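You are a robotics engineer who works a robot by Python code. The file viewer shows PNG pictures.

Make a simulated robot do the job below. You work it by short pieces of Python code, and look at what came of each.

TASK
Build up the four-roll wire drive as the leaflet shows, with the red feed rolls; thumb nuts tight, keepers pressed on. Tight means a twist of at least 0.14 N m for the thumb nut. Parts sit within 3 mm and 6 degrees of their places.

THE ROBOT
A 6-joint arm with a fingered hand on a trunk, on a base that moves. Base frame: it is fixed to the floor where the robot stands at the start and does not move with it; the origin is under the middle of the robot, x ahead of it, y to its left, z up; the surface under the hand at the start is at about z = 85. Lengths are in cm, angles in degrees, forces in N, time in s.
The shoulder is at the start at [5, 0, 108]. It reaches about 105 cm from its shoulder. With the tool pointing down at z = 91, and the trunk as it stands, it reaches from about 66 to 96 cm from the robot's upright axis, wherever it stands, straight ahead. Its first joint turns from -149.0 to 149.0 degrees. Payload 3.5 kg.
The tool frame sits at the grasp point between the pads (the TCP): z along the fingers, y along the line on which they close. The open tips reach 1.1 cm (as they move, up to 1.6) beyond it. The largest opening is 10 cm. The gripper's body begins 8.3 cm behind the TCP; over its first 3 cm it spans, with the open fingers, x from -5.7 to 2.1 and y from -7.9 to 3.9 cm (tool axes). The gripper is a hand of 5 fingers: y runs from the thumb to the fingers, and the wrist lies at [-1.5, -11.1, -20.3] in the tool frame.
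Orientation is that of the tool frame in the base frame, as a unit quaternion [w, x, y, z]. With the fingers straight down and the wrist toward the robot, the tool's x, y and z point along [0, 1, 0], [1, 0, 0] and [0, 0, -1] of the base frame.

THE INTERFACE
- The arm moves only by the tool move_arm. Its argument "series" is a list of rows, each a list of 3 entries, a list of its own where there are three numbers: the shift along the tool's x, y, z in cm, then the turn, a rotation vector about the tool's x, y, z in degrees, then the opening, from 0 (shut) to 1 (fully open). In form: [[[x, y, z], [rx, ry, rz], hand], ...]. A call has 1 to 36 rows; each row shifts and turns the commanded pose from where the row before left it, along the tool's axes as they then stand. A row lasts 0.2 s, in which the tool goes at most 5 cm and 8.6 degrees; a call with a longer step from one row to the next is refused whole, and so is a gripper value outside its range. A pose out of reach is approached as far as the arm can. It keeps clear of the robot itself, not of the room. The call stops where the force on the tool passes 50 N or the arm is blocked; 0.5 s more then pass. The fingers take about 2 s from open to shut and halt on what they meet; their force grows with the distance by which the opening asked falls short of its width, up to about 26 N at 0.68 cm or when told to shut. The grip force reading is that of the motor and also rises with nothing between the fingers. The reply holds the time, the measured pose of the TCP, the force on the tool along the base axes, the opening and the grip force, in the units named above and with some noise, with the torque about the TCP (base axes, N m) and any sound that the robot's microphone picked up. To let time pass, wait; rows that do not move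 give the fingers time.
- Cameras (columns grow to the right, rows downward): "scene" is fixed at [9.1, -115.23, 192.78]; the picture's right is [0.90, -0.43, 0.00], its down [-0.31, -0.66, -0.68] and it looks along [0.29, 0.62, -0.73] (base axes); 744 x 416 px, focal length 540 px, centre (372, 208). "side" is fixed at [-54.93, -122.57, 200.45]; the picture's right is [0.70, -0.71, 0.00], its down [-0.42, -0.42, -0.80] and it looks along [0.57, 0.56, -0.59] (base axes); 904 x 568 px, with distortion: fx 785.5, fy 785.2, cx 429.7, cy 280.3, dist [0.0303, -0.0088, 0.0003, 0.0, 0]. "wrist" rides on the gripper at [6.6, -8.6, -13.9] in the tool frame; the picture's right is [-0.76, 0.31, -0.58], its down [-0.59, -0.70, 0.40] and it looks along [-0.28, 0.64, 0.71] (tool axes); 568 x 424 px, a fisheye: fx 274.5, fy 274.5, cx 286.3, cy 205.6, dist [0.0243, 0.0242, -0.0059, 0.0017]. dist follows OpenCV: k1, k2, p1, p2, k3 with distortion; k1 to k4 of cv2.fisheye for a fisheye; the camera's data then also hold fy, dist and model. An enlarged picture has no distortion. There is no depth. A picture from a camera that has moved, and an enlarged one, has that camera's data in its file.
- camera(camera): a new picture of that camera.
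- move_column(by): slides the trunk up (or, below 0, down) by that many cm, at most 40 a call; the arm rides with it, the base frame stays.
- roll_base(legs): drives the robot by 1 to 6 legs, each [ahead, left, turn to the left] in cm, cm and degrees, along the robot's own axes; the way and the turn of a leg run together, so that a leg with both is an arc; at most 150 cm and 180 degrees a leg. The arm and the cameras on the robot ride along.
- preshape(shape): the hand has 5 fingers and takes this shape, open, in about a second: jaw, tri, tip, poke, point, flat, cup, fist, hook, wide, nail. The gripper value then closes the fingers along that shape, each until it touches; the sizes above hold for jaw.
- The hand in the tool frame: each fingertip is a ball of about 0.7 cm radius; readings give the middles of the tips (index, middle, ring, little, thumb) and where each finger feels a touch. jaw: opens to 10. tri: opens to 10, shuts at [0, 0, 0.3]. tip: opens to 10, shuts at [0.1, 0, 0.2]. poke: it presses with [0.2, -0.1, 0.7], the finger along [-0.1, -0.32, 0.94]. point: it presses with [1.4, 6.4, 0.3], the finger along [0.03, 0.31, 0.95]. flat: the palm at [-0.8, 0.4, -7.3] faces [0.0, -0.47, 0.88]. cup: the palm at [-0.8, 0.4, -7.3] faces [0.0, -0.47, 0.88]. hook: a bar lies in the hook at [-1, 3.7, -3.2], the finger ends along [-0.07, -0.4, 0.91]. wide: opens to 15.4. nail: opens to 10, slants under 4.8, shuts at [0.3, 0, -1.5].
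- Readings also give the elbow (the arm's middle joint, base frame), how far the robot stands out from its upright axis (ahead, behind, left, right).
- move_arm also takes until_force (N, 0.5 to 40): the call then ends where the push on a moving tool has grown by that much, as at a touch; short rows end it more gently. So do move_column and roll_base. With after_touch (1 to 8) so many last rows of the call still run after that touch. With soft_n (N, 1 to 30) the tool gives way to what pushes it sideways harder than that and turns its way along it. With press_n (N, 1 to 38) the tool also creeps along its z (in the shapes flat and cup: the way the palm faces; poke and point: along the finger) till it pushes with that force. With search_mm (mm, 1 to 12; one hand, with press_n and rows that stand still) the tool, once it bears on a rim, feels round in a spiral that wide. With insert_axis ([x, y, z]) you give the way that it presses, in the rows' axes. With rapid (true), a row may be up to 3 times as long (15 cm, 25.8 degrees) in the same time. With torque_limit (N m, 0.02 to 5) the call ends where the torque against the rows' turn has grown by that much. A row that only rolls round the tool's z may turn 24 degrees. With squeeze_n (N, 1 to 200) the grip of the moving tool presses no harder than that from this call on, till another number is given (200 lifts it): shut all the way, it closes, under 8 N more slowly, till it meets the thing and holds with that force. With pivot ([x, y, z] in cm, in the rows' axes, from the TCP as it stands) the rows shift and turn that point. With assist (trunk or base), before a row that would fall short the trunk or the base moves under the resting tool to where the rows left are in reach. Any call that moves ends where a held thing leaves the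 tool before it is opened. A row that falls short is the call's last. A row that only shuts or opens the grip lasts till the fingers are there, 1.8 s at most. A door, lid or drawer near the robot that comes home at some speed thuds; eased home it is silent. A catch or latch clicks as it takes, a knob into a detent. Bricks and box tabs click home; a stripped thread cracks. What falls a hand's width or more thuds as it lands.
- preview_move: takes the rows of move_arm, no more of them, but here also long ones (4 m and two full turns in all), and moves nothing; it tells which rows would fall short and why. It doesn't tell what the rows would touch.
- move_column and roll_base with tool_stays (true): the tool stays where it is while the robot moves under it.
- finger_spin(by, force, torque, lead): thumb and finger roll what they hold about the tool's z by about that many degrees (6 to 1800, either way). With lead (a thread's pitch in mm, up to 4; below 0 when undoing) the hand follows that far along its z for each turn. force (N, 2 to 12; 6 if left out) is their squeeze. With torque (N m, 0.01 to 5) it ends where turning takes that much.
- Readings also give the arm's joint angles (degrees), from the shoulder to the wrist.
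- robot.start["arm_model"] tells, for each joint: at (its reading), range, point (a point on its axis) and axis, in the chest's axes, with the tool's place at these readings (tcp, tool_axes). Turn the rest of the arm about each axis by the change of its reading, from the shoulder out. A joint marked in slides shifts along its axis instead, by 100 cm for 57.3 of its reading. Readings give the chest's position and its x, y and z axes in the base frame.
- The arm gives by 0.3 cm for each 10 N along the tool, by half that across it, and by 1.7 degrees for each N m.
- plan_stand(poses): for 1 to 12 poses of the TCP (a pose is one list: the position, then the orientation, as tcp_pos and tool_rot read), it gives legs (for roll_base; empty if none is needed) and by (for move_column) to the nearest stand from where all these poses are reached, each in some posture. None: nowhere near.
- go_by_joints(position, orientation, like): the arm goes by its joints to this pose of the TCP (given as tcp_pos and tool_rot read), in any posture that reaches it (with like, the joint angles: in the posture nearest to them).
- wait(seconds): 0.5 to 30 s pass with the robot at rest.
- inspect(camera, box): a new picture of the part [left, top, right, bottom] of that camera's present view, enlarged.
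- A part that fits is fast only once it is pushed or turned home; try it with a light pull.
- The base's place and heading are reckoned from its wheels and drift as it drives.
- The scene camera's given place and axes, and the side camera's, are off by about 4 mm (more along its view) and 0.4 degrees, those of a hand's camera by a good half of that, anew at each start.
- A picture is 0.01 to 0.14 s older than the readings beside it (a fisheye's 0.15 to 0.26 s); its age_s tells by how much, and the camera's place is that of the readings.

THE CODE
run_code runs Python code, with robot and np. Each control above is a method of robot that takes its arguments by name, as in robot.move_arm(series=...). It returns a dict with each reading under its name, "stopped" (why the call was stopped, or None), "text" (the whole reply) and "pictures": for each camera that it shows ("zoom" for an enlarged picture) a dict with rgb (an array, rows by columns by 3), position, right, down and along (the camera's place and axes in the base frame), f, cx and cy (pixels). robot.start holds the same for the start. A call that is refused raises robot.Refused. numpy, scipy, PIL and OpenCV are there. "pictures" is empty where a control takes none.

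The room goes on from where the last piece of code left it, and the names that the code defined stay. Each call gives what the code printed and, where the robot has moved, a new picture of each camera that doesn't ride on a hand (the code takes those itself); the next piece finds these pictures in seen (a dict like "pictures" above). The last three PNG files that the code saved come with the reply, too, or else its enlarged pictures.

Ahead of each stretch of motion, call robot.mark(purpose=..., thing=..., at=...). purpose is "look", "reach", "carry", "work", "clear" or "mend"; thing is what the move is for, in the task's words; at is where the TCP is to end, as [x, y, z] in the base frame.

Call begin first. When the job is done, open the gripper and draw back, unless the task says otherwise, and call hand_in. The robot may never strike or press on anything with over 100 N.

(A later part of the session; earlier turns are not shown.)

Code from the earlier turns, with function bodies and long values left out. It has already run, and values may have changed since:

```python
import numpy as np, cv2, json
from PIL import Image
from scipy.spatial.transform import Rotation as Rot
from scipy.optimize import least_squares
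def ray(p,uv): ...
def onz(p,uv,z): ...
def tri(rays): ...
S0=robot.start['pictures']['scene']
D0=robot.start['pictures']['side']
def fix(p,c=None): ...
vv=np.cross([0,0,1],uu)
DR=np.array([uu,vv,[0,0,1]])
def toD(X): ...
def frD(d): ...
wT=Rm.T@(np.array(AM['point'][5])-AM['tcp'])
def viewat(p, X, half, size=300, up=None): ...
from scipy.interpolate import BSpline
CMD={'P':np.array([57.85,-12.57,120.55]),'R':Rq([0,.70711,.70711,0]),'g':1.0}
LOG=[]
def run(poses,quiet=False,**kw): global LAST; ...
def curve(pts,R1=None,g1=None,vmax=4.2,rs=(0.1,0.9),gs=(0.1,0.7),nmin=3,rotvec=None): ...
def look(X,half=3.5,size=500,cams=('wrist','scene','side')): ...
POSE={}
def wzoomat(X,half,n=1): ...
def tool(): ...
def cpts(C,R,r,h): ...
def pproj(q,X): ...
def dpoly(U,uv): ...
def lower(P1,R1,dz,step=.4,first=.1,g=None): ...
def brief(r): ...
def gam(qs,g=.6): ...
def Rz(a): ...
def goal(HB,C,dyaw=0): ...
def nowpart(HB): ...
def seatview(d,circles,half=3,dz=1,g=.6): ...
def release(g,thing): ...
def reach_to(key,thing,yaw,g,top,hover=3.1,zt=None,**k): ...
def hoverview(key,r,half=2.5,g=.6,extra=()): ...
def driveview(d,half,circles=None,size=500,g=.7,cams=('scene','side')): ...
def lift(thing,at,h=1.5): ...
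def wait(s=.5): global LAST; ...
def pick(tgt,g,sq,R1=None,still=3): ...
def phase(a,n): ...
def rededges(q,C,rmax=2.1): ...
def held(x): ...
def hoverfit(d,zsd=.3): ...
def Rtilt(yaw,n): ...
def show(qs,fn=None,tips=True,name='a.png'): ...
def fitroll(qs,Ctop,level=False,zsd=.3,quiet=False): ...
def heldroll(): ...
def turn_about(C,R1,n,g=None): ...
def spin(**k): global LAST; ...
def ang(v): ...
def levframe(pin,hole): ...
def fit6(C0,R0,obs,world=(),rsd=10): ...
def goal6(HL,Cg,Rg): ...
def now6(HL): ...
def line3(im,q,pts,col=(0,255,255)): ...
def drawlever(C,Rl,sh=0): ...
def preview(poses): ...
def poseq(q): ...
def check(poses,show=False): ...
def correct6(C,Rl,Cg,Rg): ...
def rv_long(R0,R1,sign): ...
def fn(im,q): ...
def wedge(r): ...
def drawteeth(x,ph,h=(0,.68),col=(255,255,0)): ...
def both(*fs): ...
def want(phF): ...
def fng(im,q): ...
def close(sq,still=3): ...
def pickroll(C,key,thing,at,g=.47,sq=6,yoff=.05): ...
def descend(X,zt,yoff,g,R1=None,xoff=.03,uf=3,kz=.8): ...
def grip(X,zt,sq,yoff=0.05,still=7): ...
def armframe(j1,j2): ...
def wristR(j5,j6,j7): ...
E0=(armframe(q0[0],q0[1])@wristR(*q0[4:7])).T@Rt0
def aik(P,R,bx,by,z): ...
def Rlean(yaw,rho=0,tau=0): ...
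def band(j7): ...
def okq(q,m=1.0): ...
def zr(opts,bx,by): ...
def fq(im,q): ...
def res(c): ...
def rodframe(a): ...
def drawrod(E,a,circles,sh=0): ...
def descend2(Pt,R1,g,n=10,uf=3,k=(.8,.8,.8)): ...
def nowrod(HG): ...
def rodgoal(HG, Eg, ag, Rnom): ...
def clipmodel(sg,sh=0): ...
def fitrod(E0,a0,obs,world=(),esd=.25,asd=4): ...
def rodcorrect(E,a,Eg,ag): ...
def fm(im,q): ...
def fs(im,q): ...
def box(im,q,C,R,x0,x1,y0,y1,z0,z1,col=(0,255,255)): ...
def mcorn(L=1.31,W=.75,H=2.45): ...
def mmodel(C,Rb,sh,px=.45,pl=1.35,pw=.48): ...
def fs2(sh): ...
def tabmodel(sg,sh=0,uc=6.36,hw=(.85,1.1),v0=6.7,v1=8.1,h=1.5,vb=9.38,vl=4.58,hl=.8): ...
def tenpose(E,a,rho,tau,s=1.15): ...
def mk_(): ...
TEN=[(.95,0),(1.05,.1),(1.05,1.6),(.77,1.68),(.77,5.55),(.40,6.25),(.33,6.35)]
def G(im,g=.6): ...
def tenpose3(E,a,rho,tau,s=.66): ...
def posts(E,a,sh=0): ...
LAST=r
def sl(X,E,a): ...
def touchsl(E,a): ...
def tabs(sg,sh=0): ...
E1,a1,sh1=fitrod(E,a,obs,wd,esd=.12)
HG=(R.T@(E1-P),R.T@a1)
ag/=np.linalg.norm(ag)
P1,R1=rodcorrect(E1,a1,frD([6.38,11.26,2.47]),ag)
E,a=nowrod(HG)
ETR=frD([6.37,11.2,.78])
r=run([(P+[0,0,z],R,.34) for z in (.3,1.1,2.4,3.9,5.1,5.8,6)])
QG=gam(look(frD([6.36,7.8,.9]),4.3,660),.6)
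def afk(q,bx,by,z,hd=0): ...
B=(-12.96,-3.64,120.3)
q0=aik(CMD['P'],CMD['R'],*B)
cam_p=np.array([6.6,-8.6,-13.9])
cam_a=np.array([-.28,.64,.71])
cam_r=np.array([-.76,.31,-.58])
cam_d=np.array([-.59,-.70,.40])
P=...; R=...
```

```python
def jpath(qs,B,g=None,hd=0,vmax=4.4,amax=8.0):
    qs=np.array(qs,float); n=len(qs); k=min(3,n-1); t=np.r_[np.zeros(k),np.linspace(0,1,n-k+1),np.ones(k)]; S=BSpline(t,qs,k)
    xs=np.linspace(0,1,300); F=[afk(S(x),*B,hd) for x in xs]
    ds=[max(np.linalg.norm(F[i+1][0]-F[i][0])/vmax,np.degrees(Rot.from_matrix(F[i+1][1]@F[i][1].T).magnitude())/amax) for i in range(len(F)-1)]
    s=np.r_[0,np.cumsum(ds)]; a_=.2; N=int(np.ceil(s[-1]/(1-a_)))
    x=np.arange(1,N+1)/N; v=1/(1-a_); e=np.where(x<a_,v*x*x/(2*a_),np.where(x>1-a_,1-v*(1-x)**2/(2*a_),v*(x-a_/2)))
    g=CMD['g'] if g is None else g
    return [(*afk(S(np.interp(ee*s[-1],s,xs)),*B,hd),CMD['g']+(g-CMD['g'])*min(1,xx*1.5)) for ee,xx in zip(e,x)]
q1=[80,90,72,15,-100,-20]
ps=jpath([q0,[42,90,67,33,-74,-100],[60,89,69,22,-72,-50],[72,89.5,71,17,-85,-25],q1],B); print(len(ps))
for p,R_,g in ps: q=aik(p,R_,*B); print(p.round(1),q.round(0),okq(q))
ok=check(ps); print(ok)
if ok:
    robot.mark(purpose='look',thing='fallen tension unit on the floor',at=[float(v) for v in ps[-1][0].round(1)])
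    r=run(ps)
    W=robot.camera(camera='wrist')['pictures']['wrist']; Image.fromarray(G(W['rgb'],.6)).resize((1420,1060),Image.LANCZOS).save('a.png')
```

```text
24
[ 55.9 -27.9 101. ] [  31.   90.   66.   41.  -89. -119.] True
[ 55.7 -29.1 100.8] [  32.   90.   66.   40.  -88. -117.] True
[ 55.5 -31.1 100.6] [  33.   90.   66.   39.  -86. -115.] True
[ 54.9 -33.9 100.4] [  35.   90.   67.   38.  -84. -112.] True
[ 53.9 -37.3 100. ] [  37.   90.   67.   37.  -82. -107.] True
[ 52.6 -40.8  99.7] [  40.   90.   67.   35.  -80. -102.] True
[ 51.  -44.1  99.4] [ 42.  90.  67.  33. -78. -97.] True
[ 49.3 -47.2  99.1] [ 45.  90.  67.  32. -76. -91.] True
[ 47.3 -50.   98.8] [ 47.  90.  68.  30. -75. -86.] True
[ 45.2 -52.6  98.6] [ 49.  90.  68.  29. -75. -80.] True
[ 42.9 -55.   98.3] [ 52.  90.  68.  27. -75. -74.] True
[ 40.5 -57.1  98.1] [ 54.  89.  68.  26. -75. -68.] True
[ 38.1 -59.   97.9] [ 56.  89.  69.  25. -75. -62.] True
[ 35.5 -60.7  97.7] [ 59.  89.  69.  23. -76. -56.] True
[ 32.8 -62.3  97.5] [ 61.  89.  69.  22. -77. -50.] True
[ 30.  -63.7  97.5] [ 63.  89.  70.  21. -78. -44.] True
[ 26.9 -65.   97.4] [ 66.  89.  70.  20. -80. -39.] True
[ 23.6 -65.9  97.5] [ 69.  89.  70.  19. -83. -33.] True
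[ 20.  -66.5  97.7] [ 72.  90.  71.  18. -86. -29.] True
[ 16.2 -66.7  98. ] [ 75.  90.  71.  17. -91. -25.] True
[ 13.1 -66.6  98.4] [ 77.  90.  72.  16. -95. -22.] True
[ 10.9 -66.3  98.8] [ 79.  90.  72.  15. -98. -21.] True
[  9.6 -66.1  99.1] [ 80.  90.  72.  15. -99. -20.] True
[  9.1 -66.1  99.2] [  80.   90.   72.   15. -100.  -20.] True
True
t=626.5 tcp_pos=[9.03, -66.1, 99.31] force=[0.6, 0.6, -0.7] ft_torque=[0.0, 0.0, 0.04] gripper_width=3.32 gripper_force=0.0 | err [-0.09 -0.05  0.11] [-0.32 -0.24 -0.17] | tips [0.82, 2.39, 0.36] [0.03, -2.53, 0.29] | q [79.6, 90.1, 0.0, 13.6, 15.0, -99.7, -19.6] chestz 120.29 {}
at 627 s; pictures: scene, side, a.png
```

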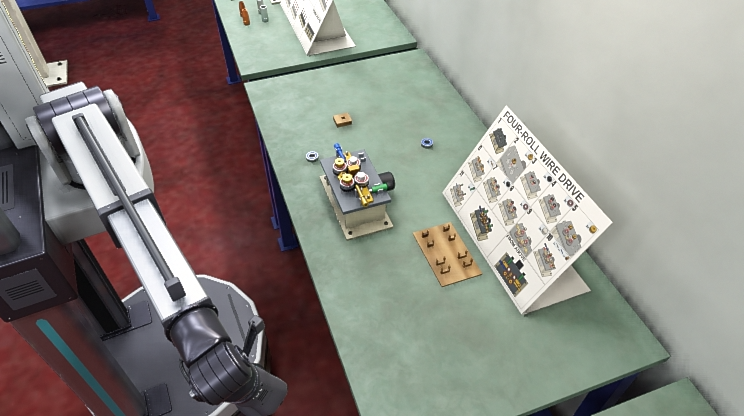

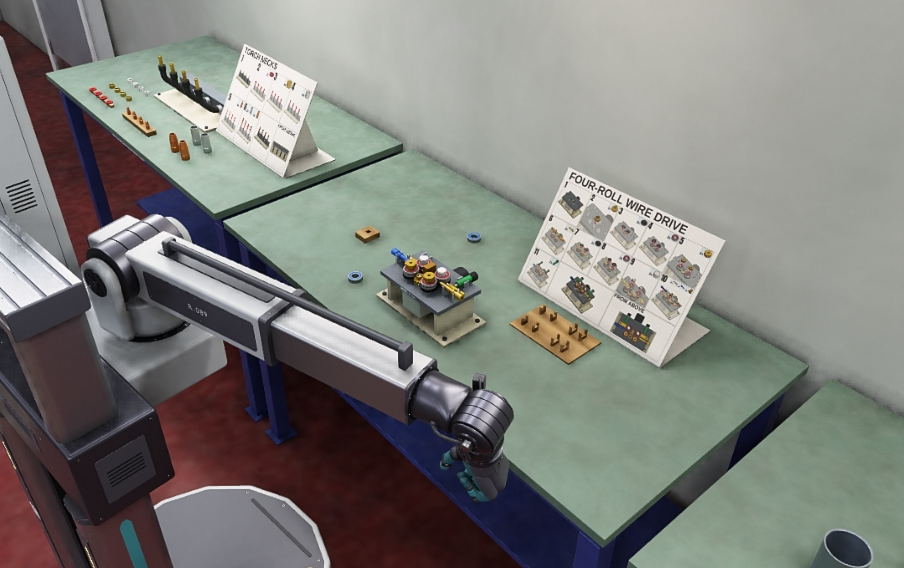

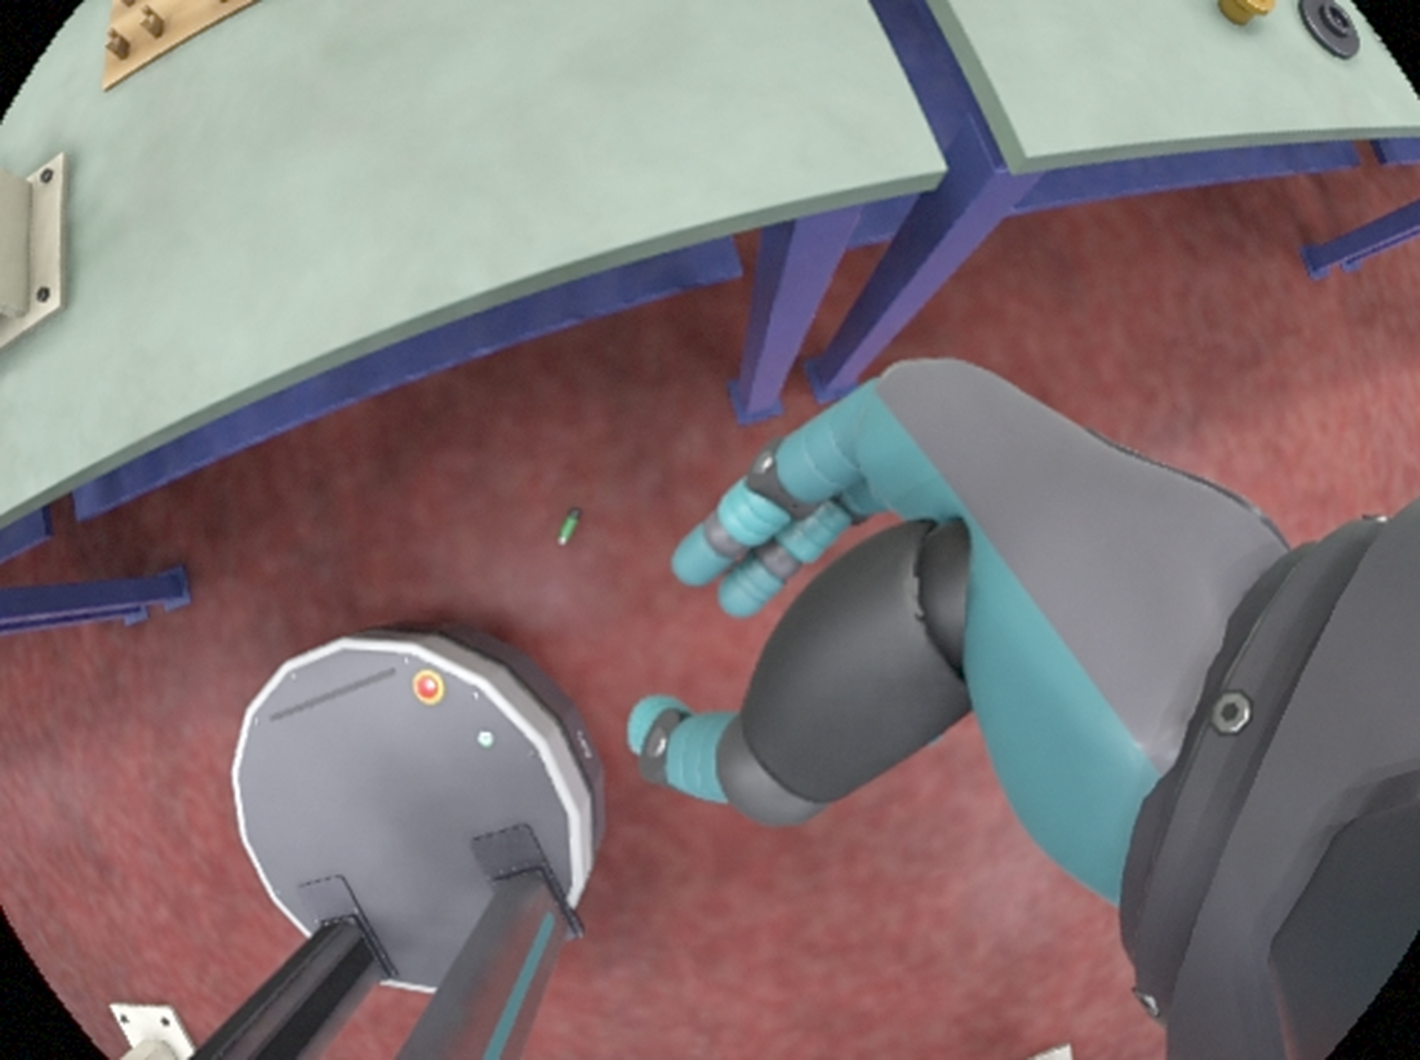

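```python
P,R=tool(); Wp=POSE[LAST['t']]; Wf=fix(Wp)
XF=onz(Wf,(228,211),1.0); print(XF)
for nm,uv,z in (('legR',(757,415),0),('legR2',(830,392),0),('legL',(180,598),0),('shelfR',(742,275),20),('shelfL',(82,520),20),('benchR',(945,170),85),('base',(604,790),3),('base2',(440,625),3),('plateA',(115,1010),0),('plateA2',(170,1008),0),('plateB',(1065,1048),0),('leg3',(1315,265),0)):
    print(nm,onz(Wf,(uv[0]/2.5,uv[1]/2.5),z))
p=wzoomat(XF,5,3); q=gam([viewat(p,XF,5,800,up=[1,0,0])],.6)[0]; QF=q
show([q],None,tips=False)
print(LAST['text'])
```

```text
[ 21.39 -44.41   1.  ]
legR [ 27.43 -81.49  -0.  ]
legR2 [ 26.55 -94.97   0.  ]
legL [39.88 42.57 -0.  ]
shelfR [ 45.25 -85.19  20.  ]
shelfL [57.92 44.45 20.  ]
benchR [ 24.8  -86.01  85.  ]
base [-23.33 -32.33   3.  ]
base2 [ 14.14 -16.19   3.  ]
plateA [-49.9  133.22   0.  ]
plateA2 [-50.75 107.7    0.  ]
plateB [-126.99  -96.61    0.  ]
leg3 [  15.97 -222.2     0.  ]
t: 626.5
tcp_pos: [9.03, -66.1, 99.31]
tool_rot: [-0.37, 0.88, 0.296, 0.047]
force: [0.6, 0.6, -0.7]
ft_torque: [0.0, 0.0, 0.04]
gripper_width: 3.32
gripper_force: 0.0
shape: tri
fingertips: [[0.82, 2.39, 0.36], [-0.69, 2.34, 0.38], [-2.35, -1.68, -4.15], [-3.34, -1.65, -4.94], [0.03, -2.53, 0.29]]
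joint angles: [79.6, 90.1, 0.0, 13.6, 15.0, -99.7, -19.6]
elbow: [2.81, -64.38, 120.37]
joints allow a turn about the tool's z of: [80.0, -30.0]
trunk travel left (down, up): [-69.8, 1.2]
robot x, y, heading: [-12.93, -3.66, 0.0]
stands out: [31.0, 34.1, 31.0, 75.7]
chest position: [-13.47, -3.93, 120.29]
chest axes: [[1.0, -0.0004, 0.0016], [0.0004, 1.0, 0.0009], [-0.0016, -0.0009, 1.0]]
at 627 s; pictures: a.png
```

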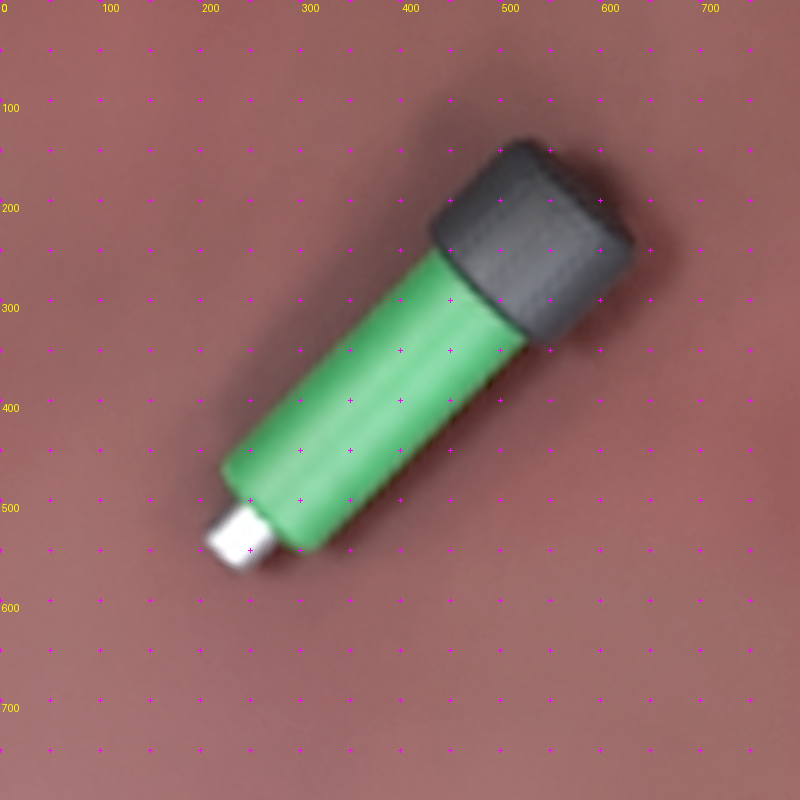

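```python
EF=onz(QF,(583,192),1.12); NF=onz(QF,(223,555),.72); aF=NF-EF; print(EF,NF,np.linalg.norm(aF),ang(aF)); aF/=np.linalg.norm(aF)
def floorpose(E,a,trel=-3,s=1.4,rho=0):
    R=Rlean(ang(a)-90,rho,np.degrees(np.arcsin(a[2]))+trel); return E+a*s-R@[0,0,.3],R
PF,RF=floorpose(EF,aF); print(PF,RF.T@aF)
for z in (80,75,70,65,60): q=aik(PF,RF,B[0],B[1],z); print(z,q.round(0),okq(q))
def benchx(y): return 37.5+(y-48.7)*(37.5-24.0)/(48.7+86.8)
HP=np.array([[x,y,z] for x in(-6,2.5) for y in(-5,5) for z in (1.2,-8)]+[[x,y,-13] for x in(-6,2.5) for y in(-8,3)]+[[9,-8.6,-13.9],[7,-11,-14],[7,-6,-14]]+[list(wT+np.array(d)*7) for d in ([1,0,0],[-1,0,0],[0,1,0],[0,-1,0],[0,0,-1])])
def benchclear(p,R):
    X=p+HP@R.T; dx=benchx(X[:,1])-X[:,0]; dz=np.maximum(X[:,2]-85,75-X[:,2]); return np.min(np.where((dx>0)&(dz>0),np.hypot(dx,dz),np.maximum(dx,dz)))
CH=70.3
qA=aik(PF+[-3,0,9],RF,B[0],B[1],CH); print(qA)
q0=aik(CMD['P'],CMD['R'],*B)
ps=jpath([q0,q0+(qA-q0)*[.1,.3,.3,.3,.5,.25],q0+(qA-q0)*[.3,.7,.7,.7,.8,.7],qA],B); print(len(ps))
for p,R_,g in ps: q=aik(p,R_,*B); print(p.round(1),q.round(0),okq(q),benchclear(p,R_).round(1))
print(check(ps))
print([benchclear(ps[-1][0]-[0,0,h],ps[-1][1]).round(1) for h in range(0,50,5)])
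```

```text
[ 23.94 -46.76   1.12] [ 19.5  -42.09   0.72] 6.461687894807433 133.58679426762137
[ 22.96 -45.73   1.33] [ 1.    0.   -0.05]
80 [  66.   43.   79.   44.  -60. -140.] True
75 [  66.   45.   76.   43.  -61. -138.] True
70 [  66.   48.   72.   42.  -64. -136.] True
65 [  66.   51.   69.   41.  -66. -134.] True
60 [  66.   55.   66.   40.  -68. -131.] True
[  68.62   53.1    66.01   39.42  -68.8  -134.34]
17
[  9.2 -66.   98.7] [ 80.  90.  72.  15. -99. -21.] True 16.0
[  9.5 -65.9  97. ] [ 80.  88.  72.  16. -98. -25.] True 14.7
[ 10.  -65.6  94.4] [ 80.  86.  71.  18. -95. -30.] True 12.9
[ 10.6 -65.   91.1] [ 79.  83.  71.  19. -92. -38.] True 11.1
[ 11.2 -64.1  87.8] [ 79.  81.  70.  21. -89. -46.] True 10.0
[ 11.8 -63.2  84.6] [ 78.  78.  70.  23. -86. -55.] True 8.9
[ 12.5 -62.   81.5] [ 78.  75.  70.  25. -84. -63.] True 7.3
[ 13.2 -60.7  78.6] [ 77.  73.  69.  27. -82. -72.] True 6.4
[ 13.9 -59.2  75.7] [ 76.  70.  69.  28. -80. -80.] True 5.6
[ 14.7 -57.6  73. ] [ 76.  67.  68.  30. -78. -89.] True 4.5
[ 15.6 -55.8  70.3] [ 75.  65.  68.  32. -76. -97.] True 3.5
[ 16.5 -53.8  67.8] [  74.   62.   67.   34.  -74. -106.] True 2.7
[ 17.5 -51.6  65.4] [  72.   59.   67.   35.  -72. -115.] True 2.9
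[ 18.5 -49.3  63.2] [  71.   57.   67.   37.  -71. -123.] True 3.0
[ 19.3 -47.4  61.6] [  70.   55.   66.   38.  -70. -129.] True 2.9
[ 19.8 -46.1  60.6] [  69.   53.   66.   39.  -69. -133.] True 2.9
[ 20.  -45.7  60.3] [  69.   53.   66.   39.  -69. -134.] True 3.0
True
[np.float64(3.0), np.float64(6.7), np.float64(11.3), np.float64(13.7), np.float64(17.3), np.float64(20.8), np.float64(24.1), np.float64(27.9), np.float64(32.1), np.float64(36.4)]
at 627 s; pictures: scene, side
```

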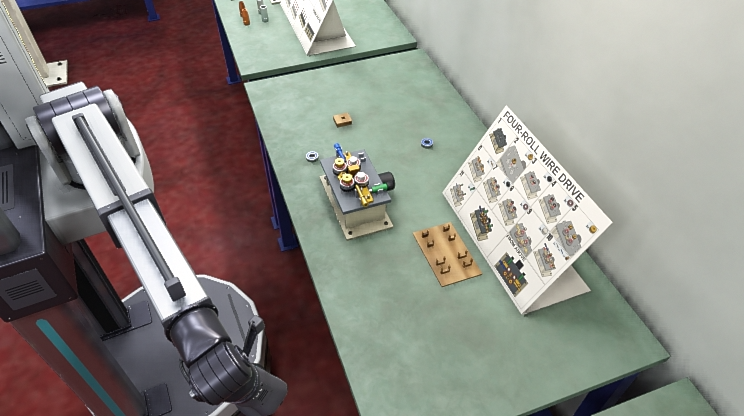

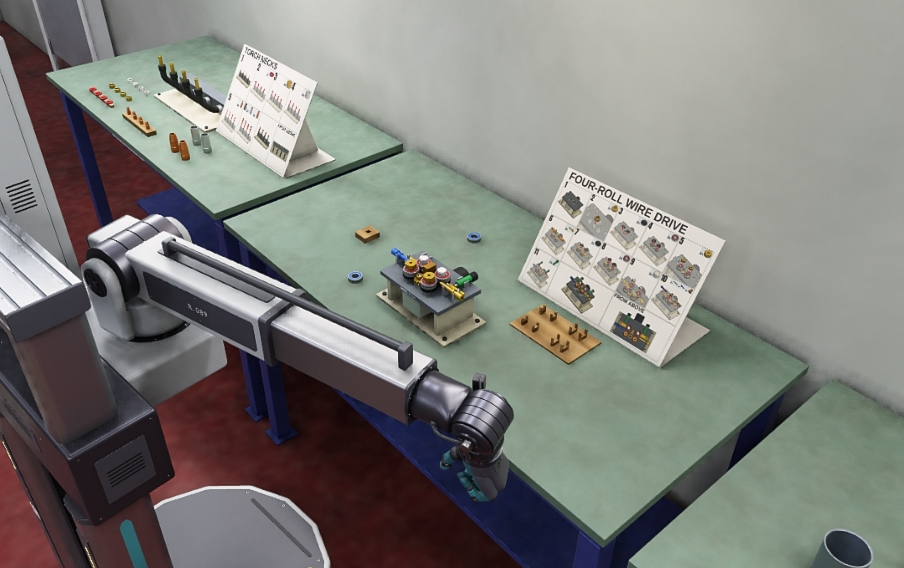

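```python
qA=aik([14.5,-48,11.5],RF,B[0],B[1],CH); print(qA)
ps=jpath([q0,q0+(qA-q0)*[.1,.3,.3,.3,.5,.25],q0+(qA-q0)*[.3,.7,.7,.7,.8,.7],qA],B)
print(len(ps),min(benchclear(p,R_) for p,R_,g in ps),all(okq(aik(p,R_,*B)) for p,R_,g in ps))
def column(by,**k):
    global LAST
    r=robot.move_column(by=by,**k); LAST=r; LOG.append({k_:v for k_,v in r.items() if k_!='pictures'})
    CMD['P']=CMD['P']+[0,0,by]
    brief(r)
    if np.linalg.norm(np.array(r['tcp_pos'])-CMD['P'])>.6: CMD['P']=np.array(r['tcp_pos'],float)
    return r
if check(ps):
    robot.mark(purpose='mend',thing='fallen tension unit on the floor',at=[float(v) for v in PF.round(1)])
    r=run(ps)
    if not r['stopped']:
        r=column(-40)
        W=robot.camera(camera='wrist')['pictures']['wrist']; Image.fromarray(G(W['rgb'],.6)).resize((1136,848),Image.LANCZOS).save('a.png')
```

```text
[  74.99   54.16   65.69   36.82  -72.79 -137.93]
17 6.300736794367779 True
t=631.0 tcp_pos=[14.54, -48.07, 61.52] force=[-0.4, 0.4, 0.0] ft_torque=[0.01, 0.02, -0.04] gripper_width=3.32 gripper_force=0.1 | err [ 0.04 -0.07  0.02] [-0.22 -0.1  -0.2 ] | tips [0.82, 2.39, 0.36] [0.03, -2.53, 0.29] | q [74.4, 54.2, 0.0, 10.1, 37.0, -72.2, -137.5] chestz 120.29 {}
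t=635.9 tcp_pos=[14.5, -48.17, 21.62] force=[-0.2, 0.3, 0.2] ft_torque=[0.0, 0.03, 0.0] gripper_width=3.32 gripper_force=0.1 | err [-0.   -0.17  0.12] [-0.07 -0.04 -0.2 ] | tips [0.82, 2.39, 0.36] [0.03, -2.53, 0.29] | q [74.5, 54.3, 0.0, 10.1, 37.0, -72.3, -137.5] chestz 80.28 {}
at 636 s; pictures: scene, side, a.png
```

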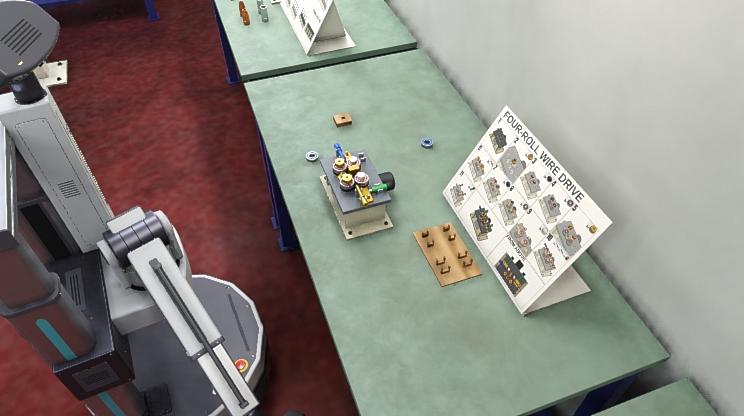

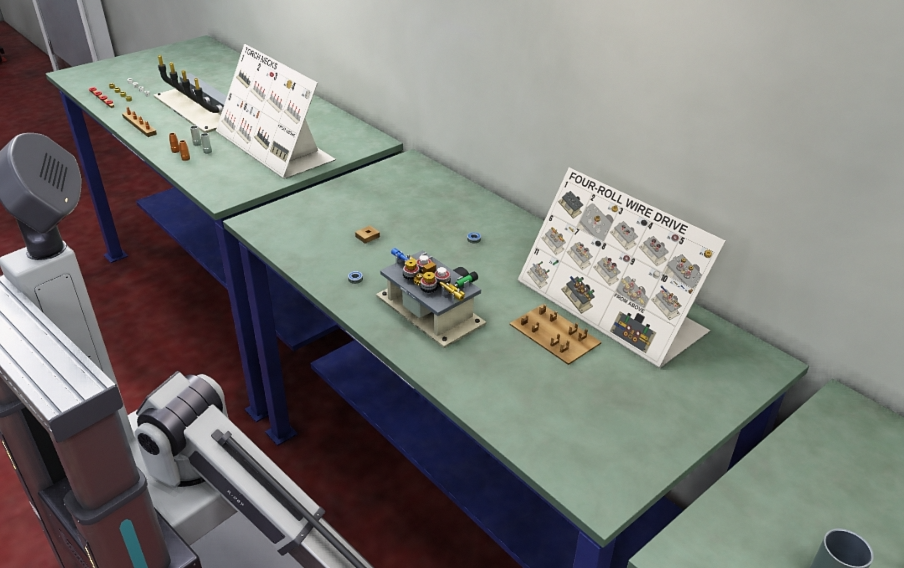

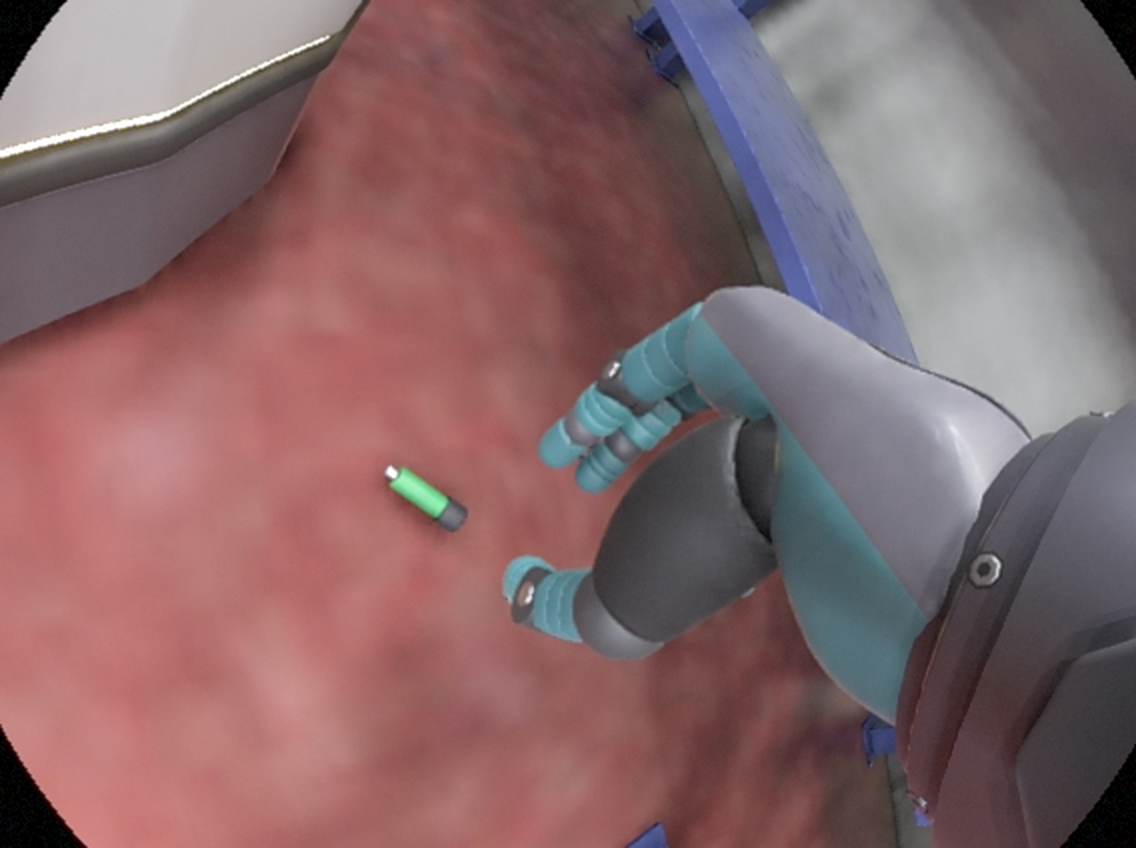

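```python
Xs,e_=tri([ray(fix(S0),(240,365)),ray(Wf,(428/2.5,686/2.5))]); print('estop',Xs,e_)
Xs2,e_=tri([ray(fix(S0),(216,391)),ray(Wf,(486/2.5,738/2.5))]); print('lamp',Xs2,e_)
def wlook(X,half,size=700,n=2,up=None,g=.6):
    p=wzoomat(X,half,n); p['id']='w%.1f'%LAST['t']; return gam([viewat(p,X,half,size,up)],g)[0]
QF2=wlook(EF+aF*3.2,4.6,900); show([QF2],drawrod(EF,aF,TEN,np.zeros(3)),tips=False)
print(tool())
```

```text
estop [  5.73 -18.74  21.75] [np.float64(0.2758937853738634), np.float64(0.2758937853738771)]
lamp [ -3.97 -25.43  24.06] [np.float64(0.058679645194640806), np.float64(0.05867964519464216)]
(array([ 14.47, -48.11,  21.56]), array([[-0.68,  0.73,  0.08],
       [ 0.72,  0.69, -0.09],
       [-0.12, -0.  , -0.99]]))
at 636 s; pictures: a.png
```

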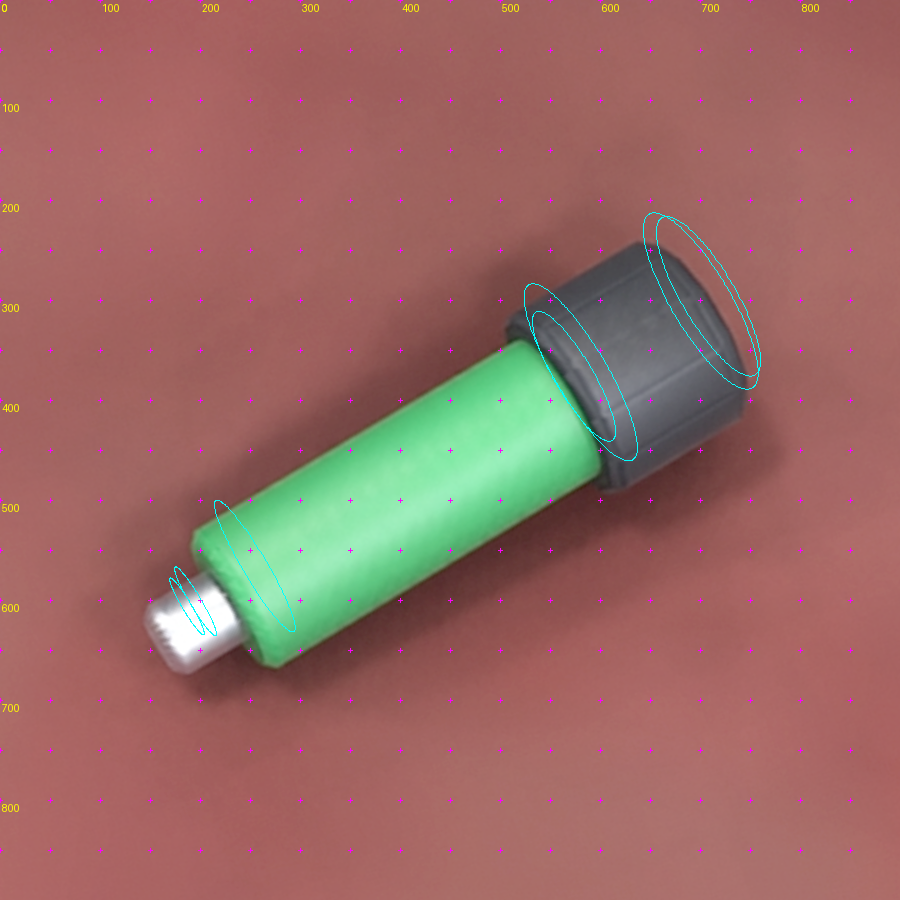

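```python
TEN=[(.95,0),(1.05,.1),(1.05,1.6),(.77,1.68),(.78,5.55),(.40,6.3),(.33,6.4)]
def fitfloor(E0,a0,obs,free_z=False):
    def mk_(x):
        pit=np.radians(-3.6); a=np.array([np.cos(np.radians(x[2]))*np.cos(pit),np.sin(np.radians(x[2]))*np.cos(pit),np.sin(pit)]); return np.array([x[0],x[1],1.13+x[3]]),a
    def res(x):
        E,a=mk_(x); R=rodframe(a); out=[]
        for q,r,h,pts in obs:
            s=np.linalg.norm(E0-q['position'])/q['f']
            if r==0: out+=list((pproj(q,E+a*h)[0]-pts[0])*s/.025)
            else: out+=list(dpoly(pproj(q,cpts(E,R,r,h)),pts)*s/.025)
        return np.r_[out,x[3]/(.3 if free_z else .001)]
    s=least_squares(res,[E0[0],E0[1],ang(a0),0],loss='soft_l1'); E,a=mk_(s.x); print(E,ang(a),'rms',np.sqrt(np.mean(s.fun**2)).round(2)); return E,a
obs=[(QF2,0,6.4,[(160,644)]),(QF2,.78,5.55,[(198,529),(276,668)]),(QF2,1.05,1.6,[(512,318),(621,490)]),(QF2,1.05,.1,[(645,240),(745,415)])]
EF,aF=fitfloor(EF+[-.3,.1,0],aF,obs)
show([QF2],drawrod(EF,aF,TEN,np.zeros(3)),tips=False,name='b.png')
PF,RF=floorpose(EF,aF); print(PF)
r=column(-10); B=(B[0],B[1],70.3)
if not r['stopped']:
    Ph=PF+[0,0,2.8]
    ps=curve([CMD['P']*.4+Ph*.6+[0,0,1.5],Ph+[0,0,2],Ph],RF,.33,vmax=2.5); print(len(ps))
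    if check(ps+[(PF,RF,.33)]):
        r=run(ps)
        QF3=wlook(EF+aF*3.0+[0,0,.5],4.4,900); show([QF3],drawrod(EF,aF,TEN,np.zeros(3)))
```

```text
[ 23.52 -46.69   1.13] 133.25363407346748 rms 1.11
[ 22.54 -45.64   1.34]
t=637.6 tcp_pos=[14.58, -48.21, 11.64] force=[-0.2, 0.6, -0.2] ft_torque=[-0.01, 0.01, 0.02] gripper_width=3.32 gripper_force=0.1 | err [ 0.08 -0.21  0.14] [-0.17  0.01 -0.2 ] | tips [0.82, 2.39, 0.36] [0.03, -2.53, 0.29] | q [74.4, 54.4, 0.0, 10.0, 36.9, -72.4, -137.3] chestz 70.07 {}
7
t=639.4 tcp_pos=[22.64, -45.72, 4.21] force=[-0.6, 0.6, -0.6] ft_torque=[-0.01, 0.0, 0.03] gripper_width=3.32 gripper_force=0.0 | err [ 0.1  -0.08  0.07] [-0.13  0.04  0.13] | tips [0.82, 2.39, 0.36] [0.03, -2.53, 0.29] | q [65.5, 49.8, 0.0, 12.9, 41.4, -64.3, -134.6] chestz 70.07 {}
at 639 s; pictures: scene, side, b.png, a.png
```

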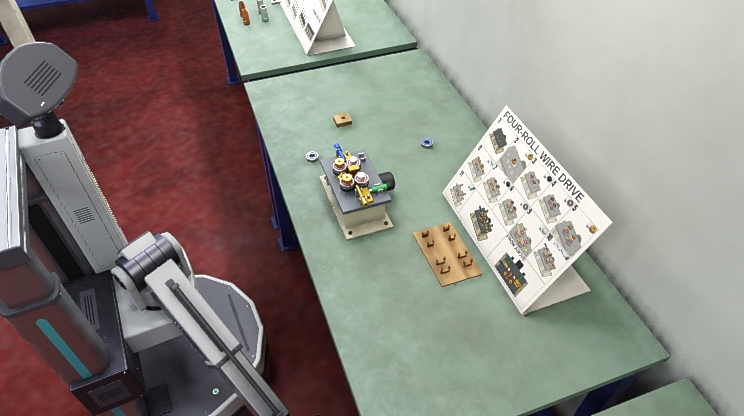

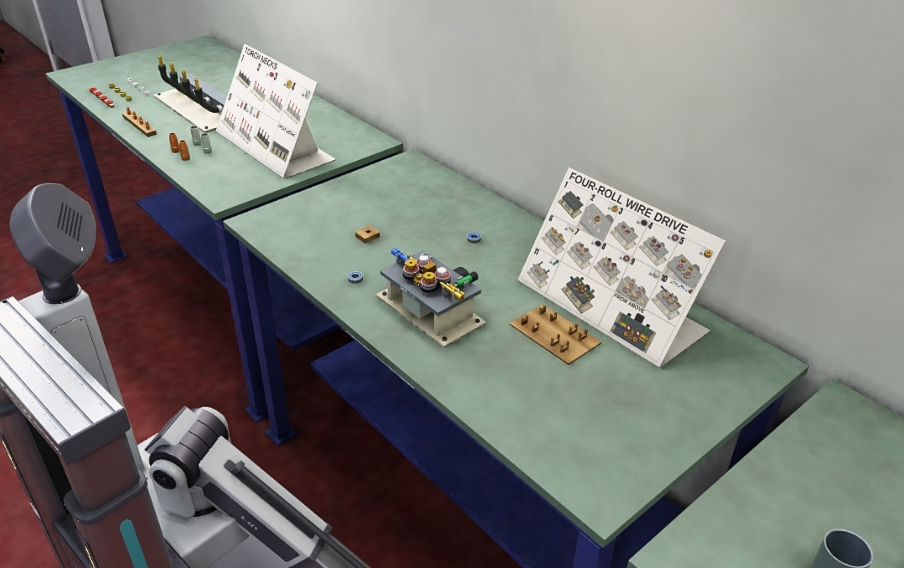

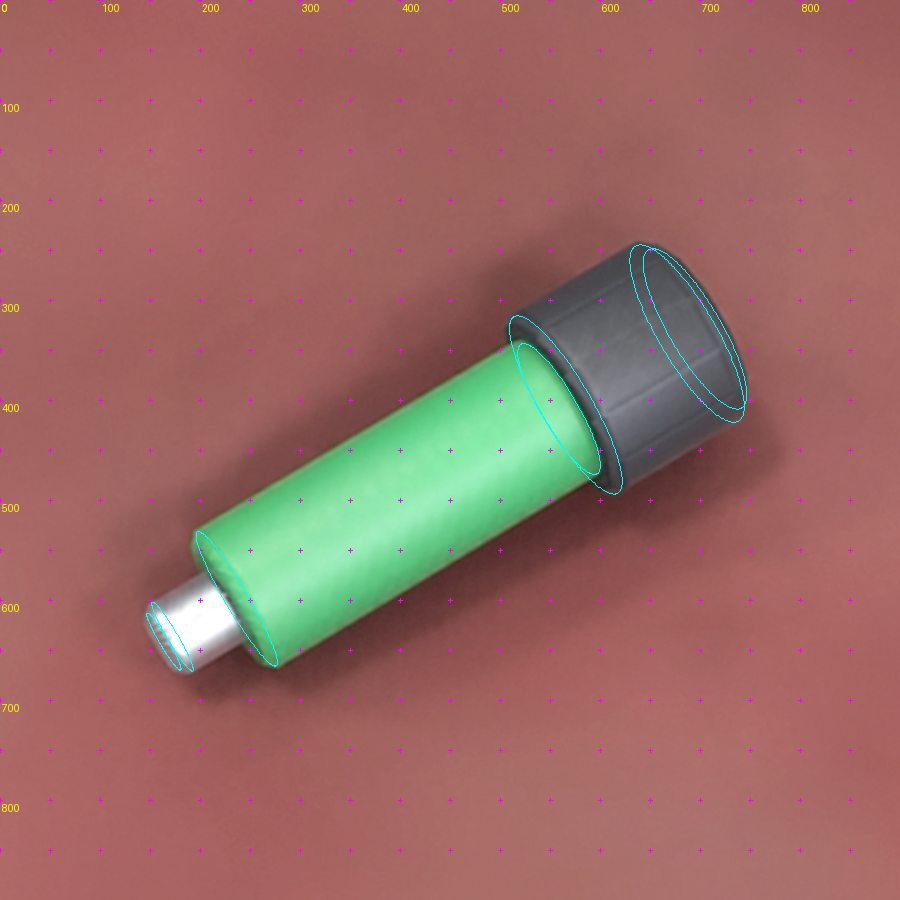

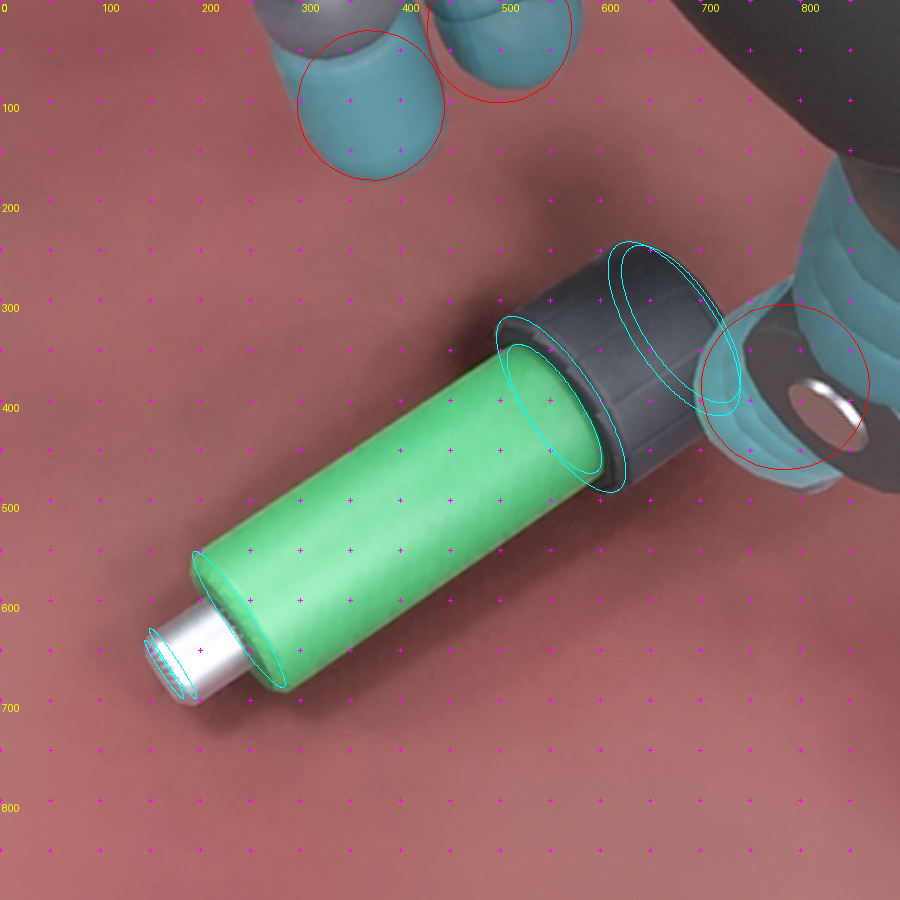

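```python
EF2=EF+RF@[0,.05,0]
PF,RF=floorpose(EF2,aF,-2,1.37); PF=PF+[0,0,.03]; print(PF)
r=descend2(PF,RF,.33,uf=2.5); print(r['fingertips'],r.get('touch'),tool()[0])
touchsl(EF2,aF)
QF3=wlook(EF+aF*2.2,3.6,900); show([QF3],drawrod(EF,aF,TEN,np.zeros(3)))
```

```text
[ 22.6  -45.64   1.37]
t=641.8 tcp_pos=[22.71, -45.67, 1.43] force=[0.3, -0.1, -0.2] ft_torque=[0.04, -0.02, 0.0] gripper_width=3.32 gripper_force=0.1 | err [ 0.13 -0.08  0.1 ] [ 0.13 -0.08  0.15] | tips [0.82, 2.39, 0.36] [0.03, -2.53, 0.29] | q [65.3, 48.2, 0.0, 14.1, 41.5, -63.9, -134.8] chestz 70.07 {}
[[0.82, 2.39, 0.36], [-0.69, 2.34, 0.38], [-2.35, -1.68, -4.15], [-3.34, -1.65, -4.94], [0.03, -2.53, 0.29]] None [ 22.62 -45.64   1.37]
tips [array([ 2.18,  2.4 , -0.05]), array([ 0.67,  2.36, -0.02]), array([ 1.38, -2.51,  0.03])]
touch [None, None, None, None, None]
at 642 s; pictures: scene, side, a.png
```

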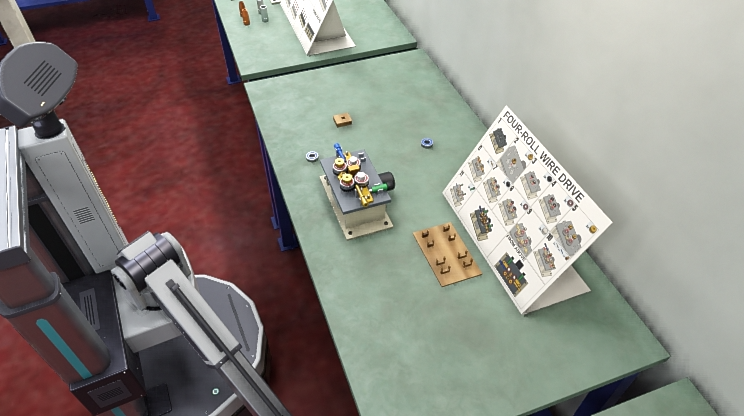

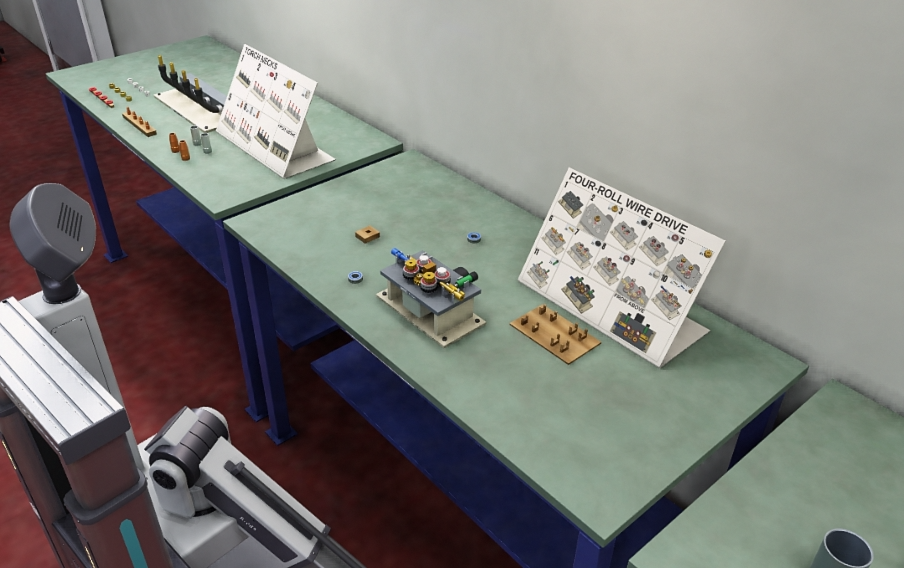

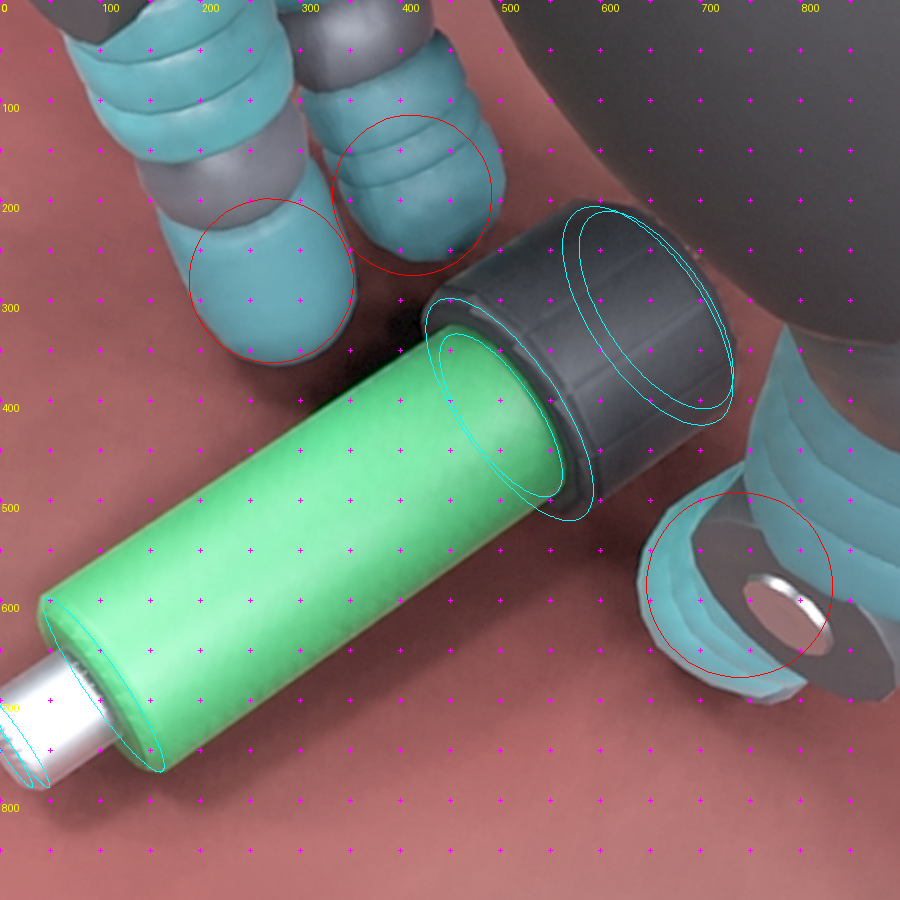

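```python
P2=CMD['P'].copy()
r=run([(P2,CMD['R'],0)]*10,squeeze_n=7.5); print(r['fingertips'],r.get('touch'))
touchsl(EF2,aF)
QF3=wlook(EF+aF*2.2,3.6,900); show([QF3],drawrod(EF,aF,TEN,np.zeros(3)))
```

```text
t=644.6 tcp_pos=[22.71, -45.68, 1.42] force=[0.8, -0.5, 0.0] ft_torque=[0.0, -0.03, -0.01] gripper_width=1.39 gripper_force=7.2 | err [ 0.13 -0.09  0.09] [ 0.09 -0.18  0.15] | tips [0.9, 1.28, 0.27] [0.03, -1.58, 0.29] | q [65.4, 48.2, 0.0, 14.1, 41.5, -63.9, -134.8] chestz 70.07 {'mean force': [-0.07, 0.04, 0.24], 'touch': [[0.9, 0.8, 0.28], [-0.94, 1.0, 0.28], None, None, [-0.01, -1.14, 0.28]]}
[[0.9, 1.28, 0.27], [-0.87, 1.53, 0.43], [-2.35, -1.93, -5.46], [-3.19, -1.68, -6.3], [0.03, -1.58, 0.29]] [[0.9, 0.8, 0.28], [-0.94, 1.0, 0.28], None, None, [-0.01, -1.14, 0.28]]
tips [array([2.25, 1.29, 0.03]), array([ 0.48,  1.54, -0.06]), array([ 1.37, -1.57,  0.03])]
touch [array([2.25, 0.81, 0.02]), array([0.41, 1.01, 0.09]), None, None, array([ 1.33, -1.13,  0.05])]
at 645 s; pictures: scene, side, a.png
```

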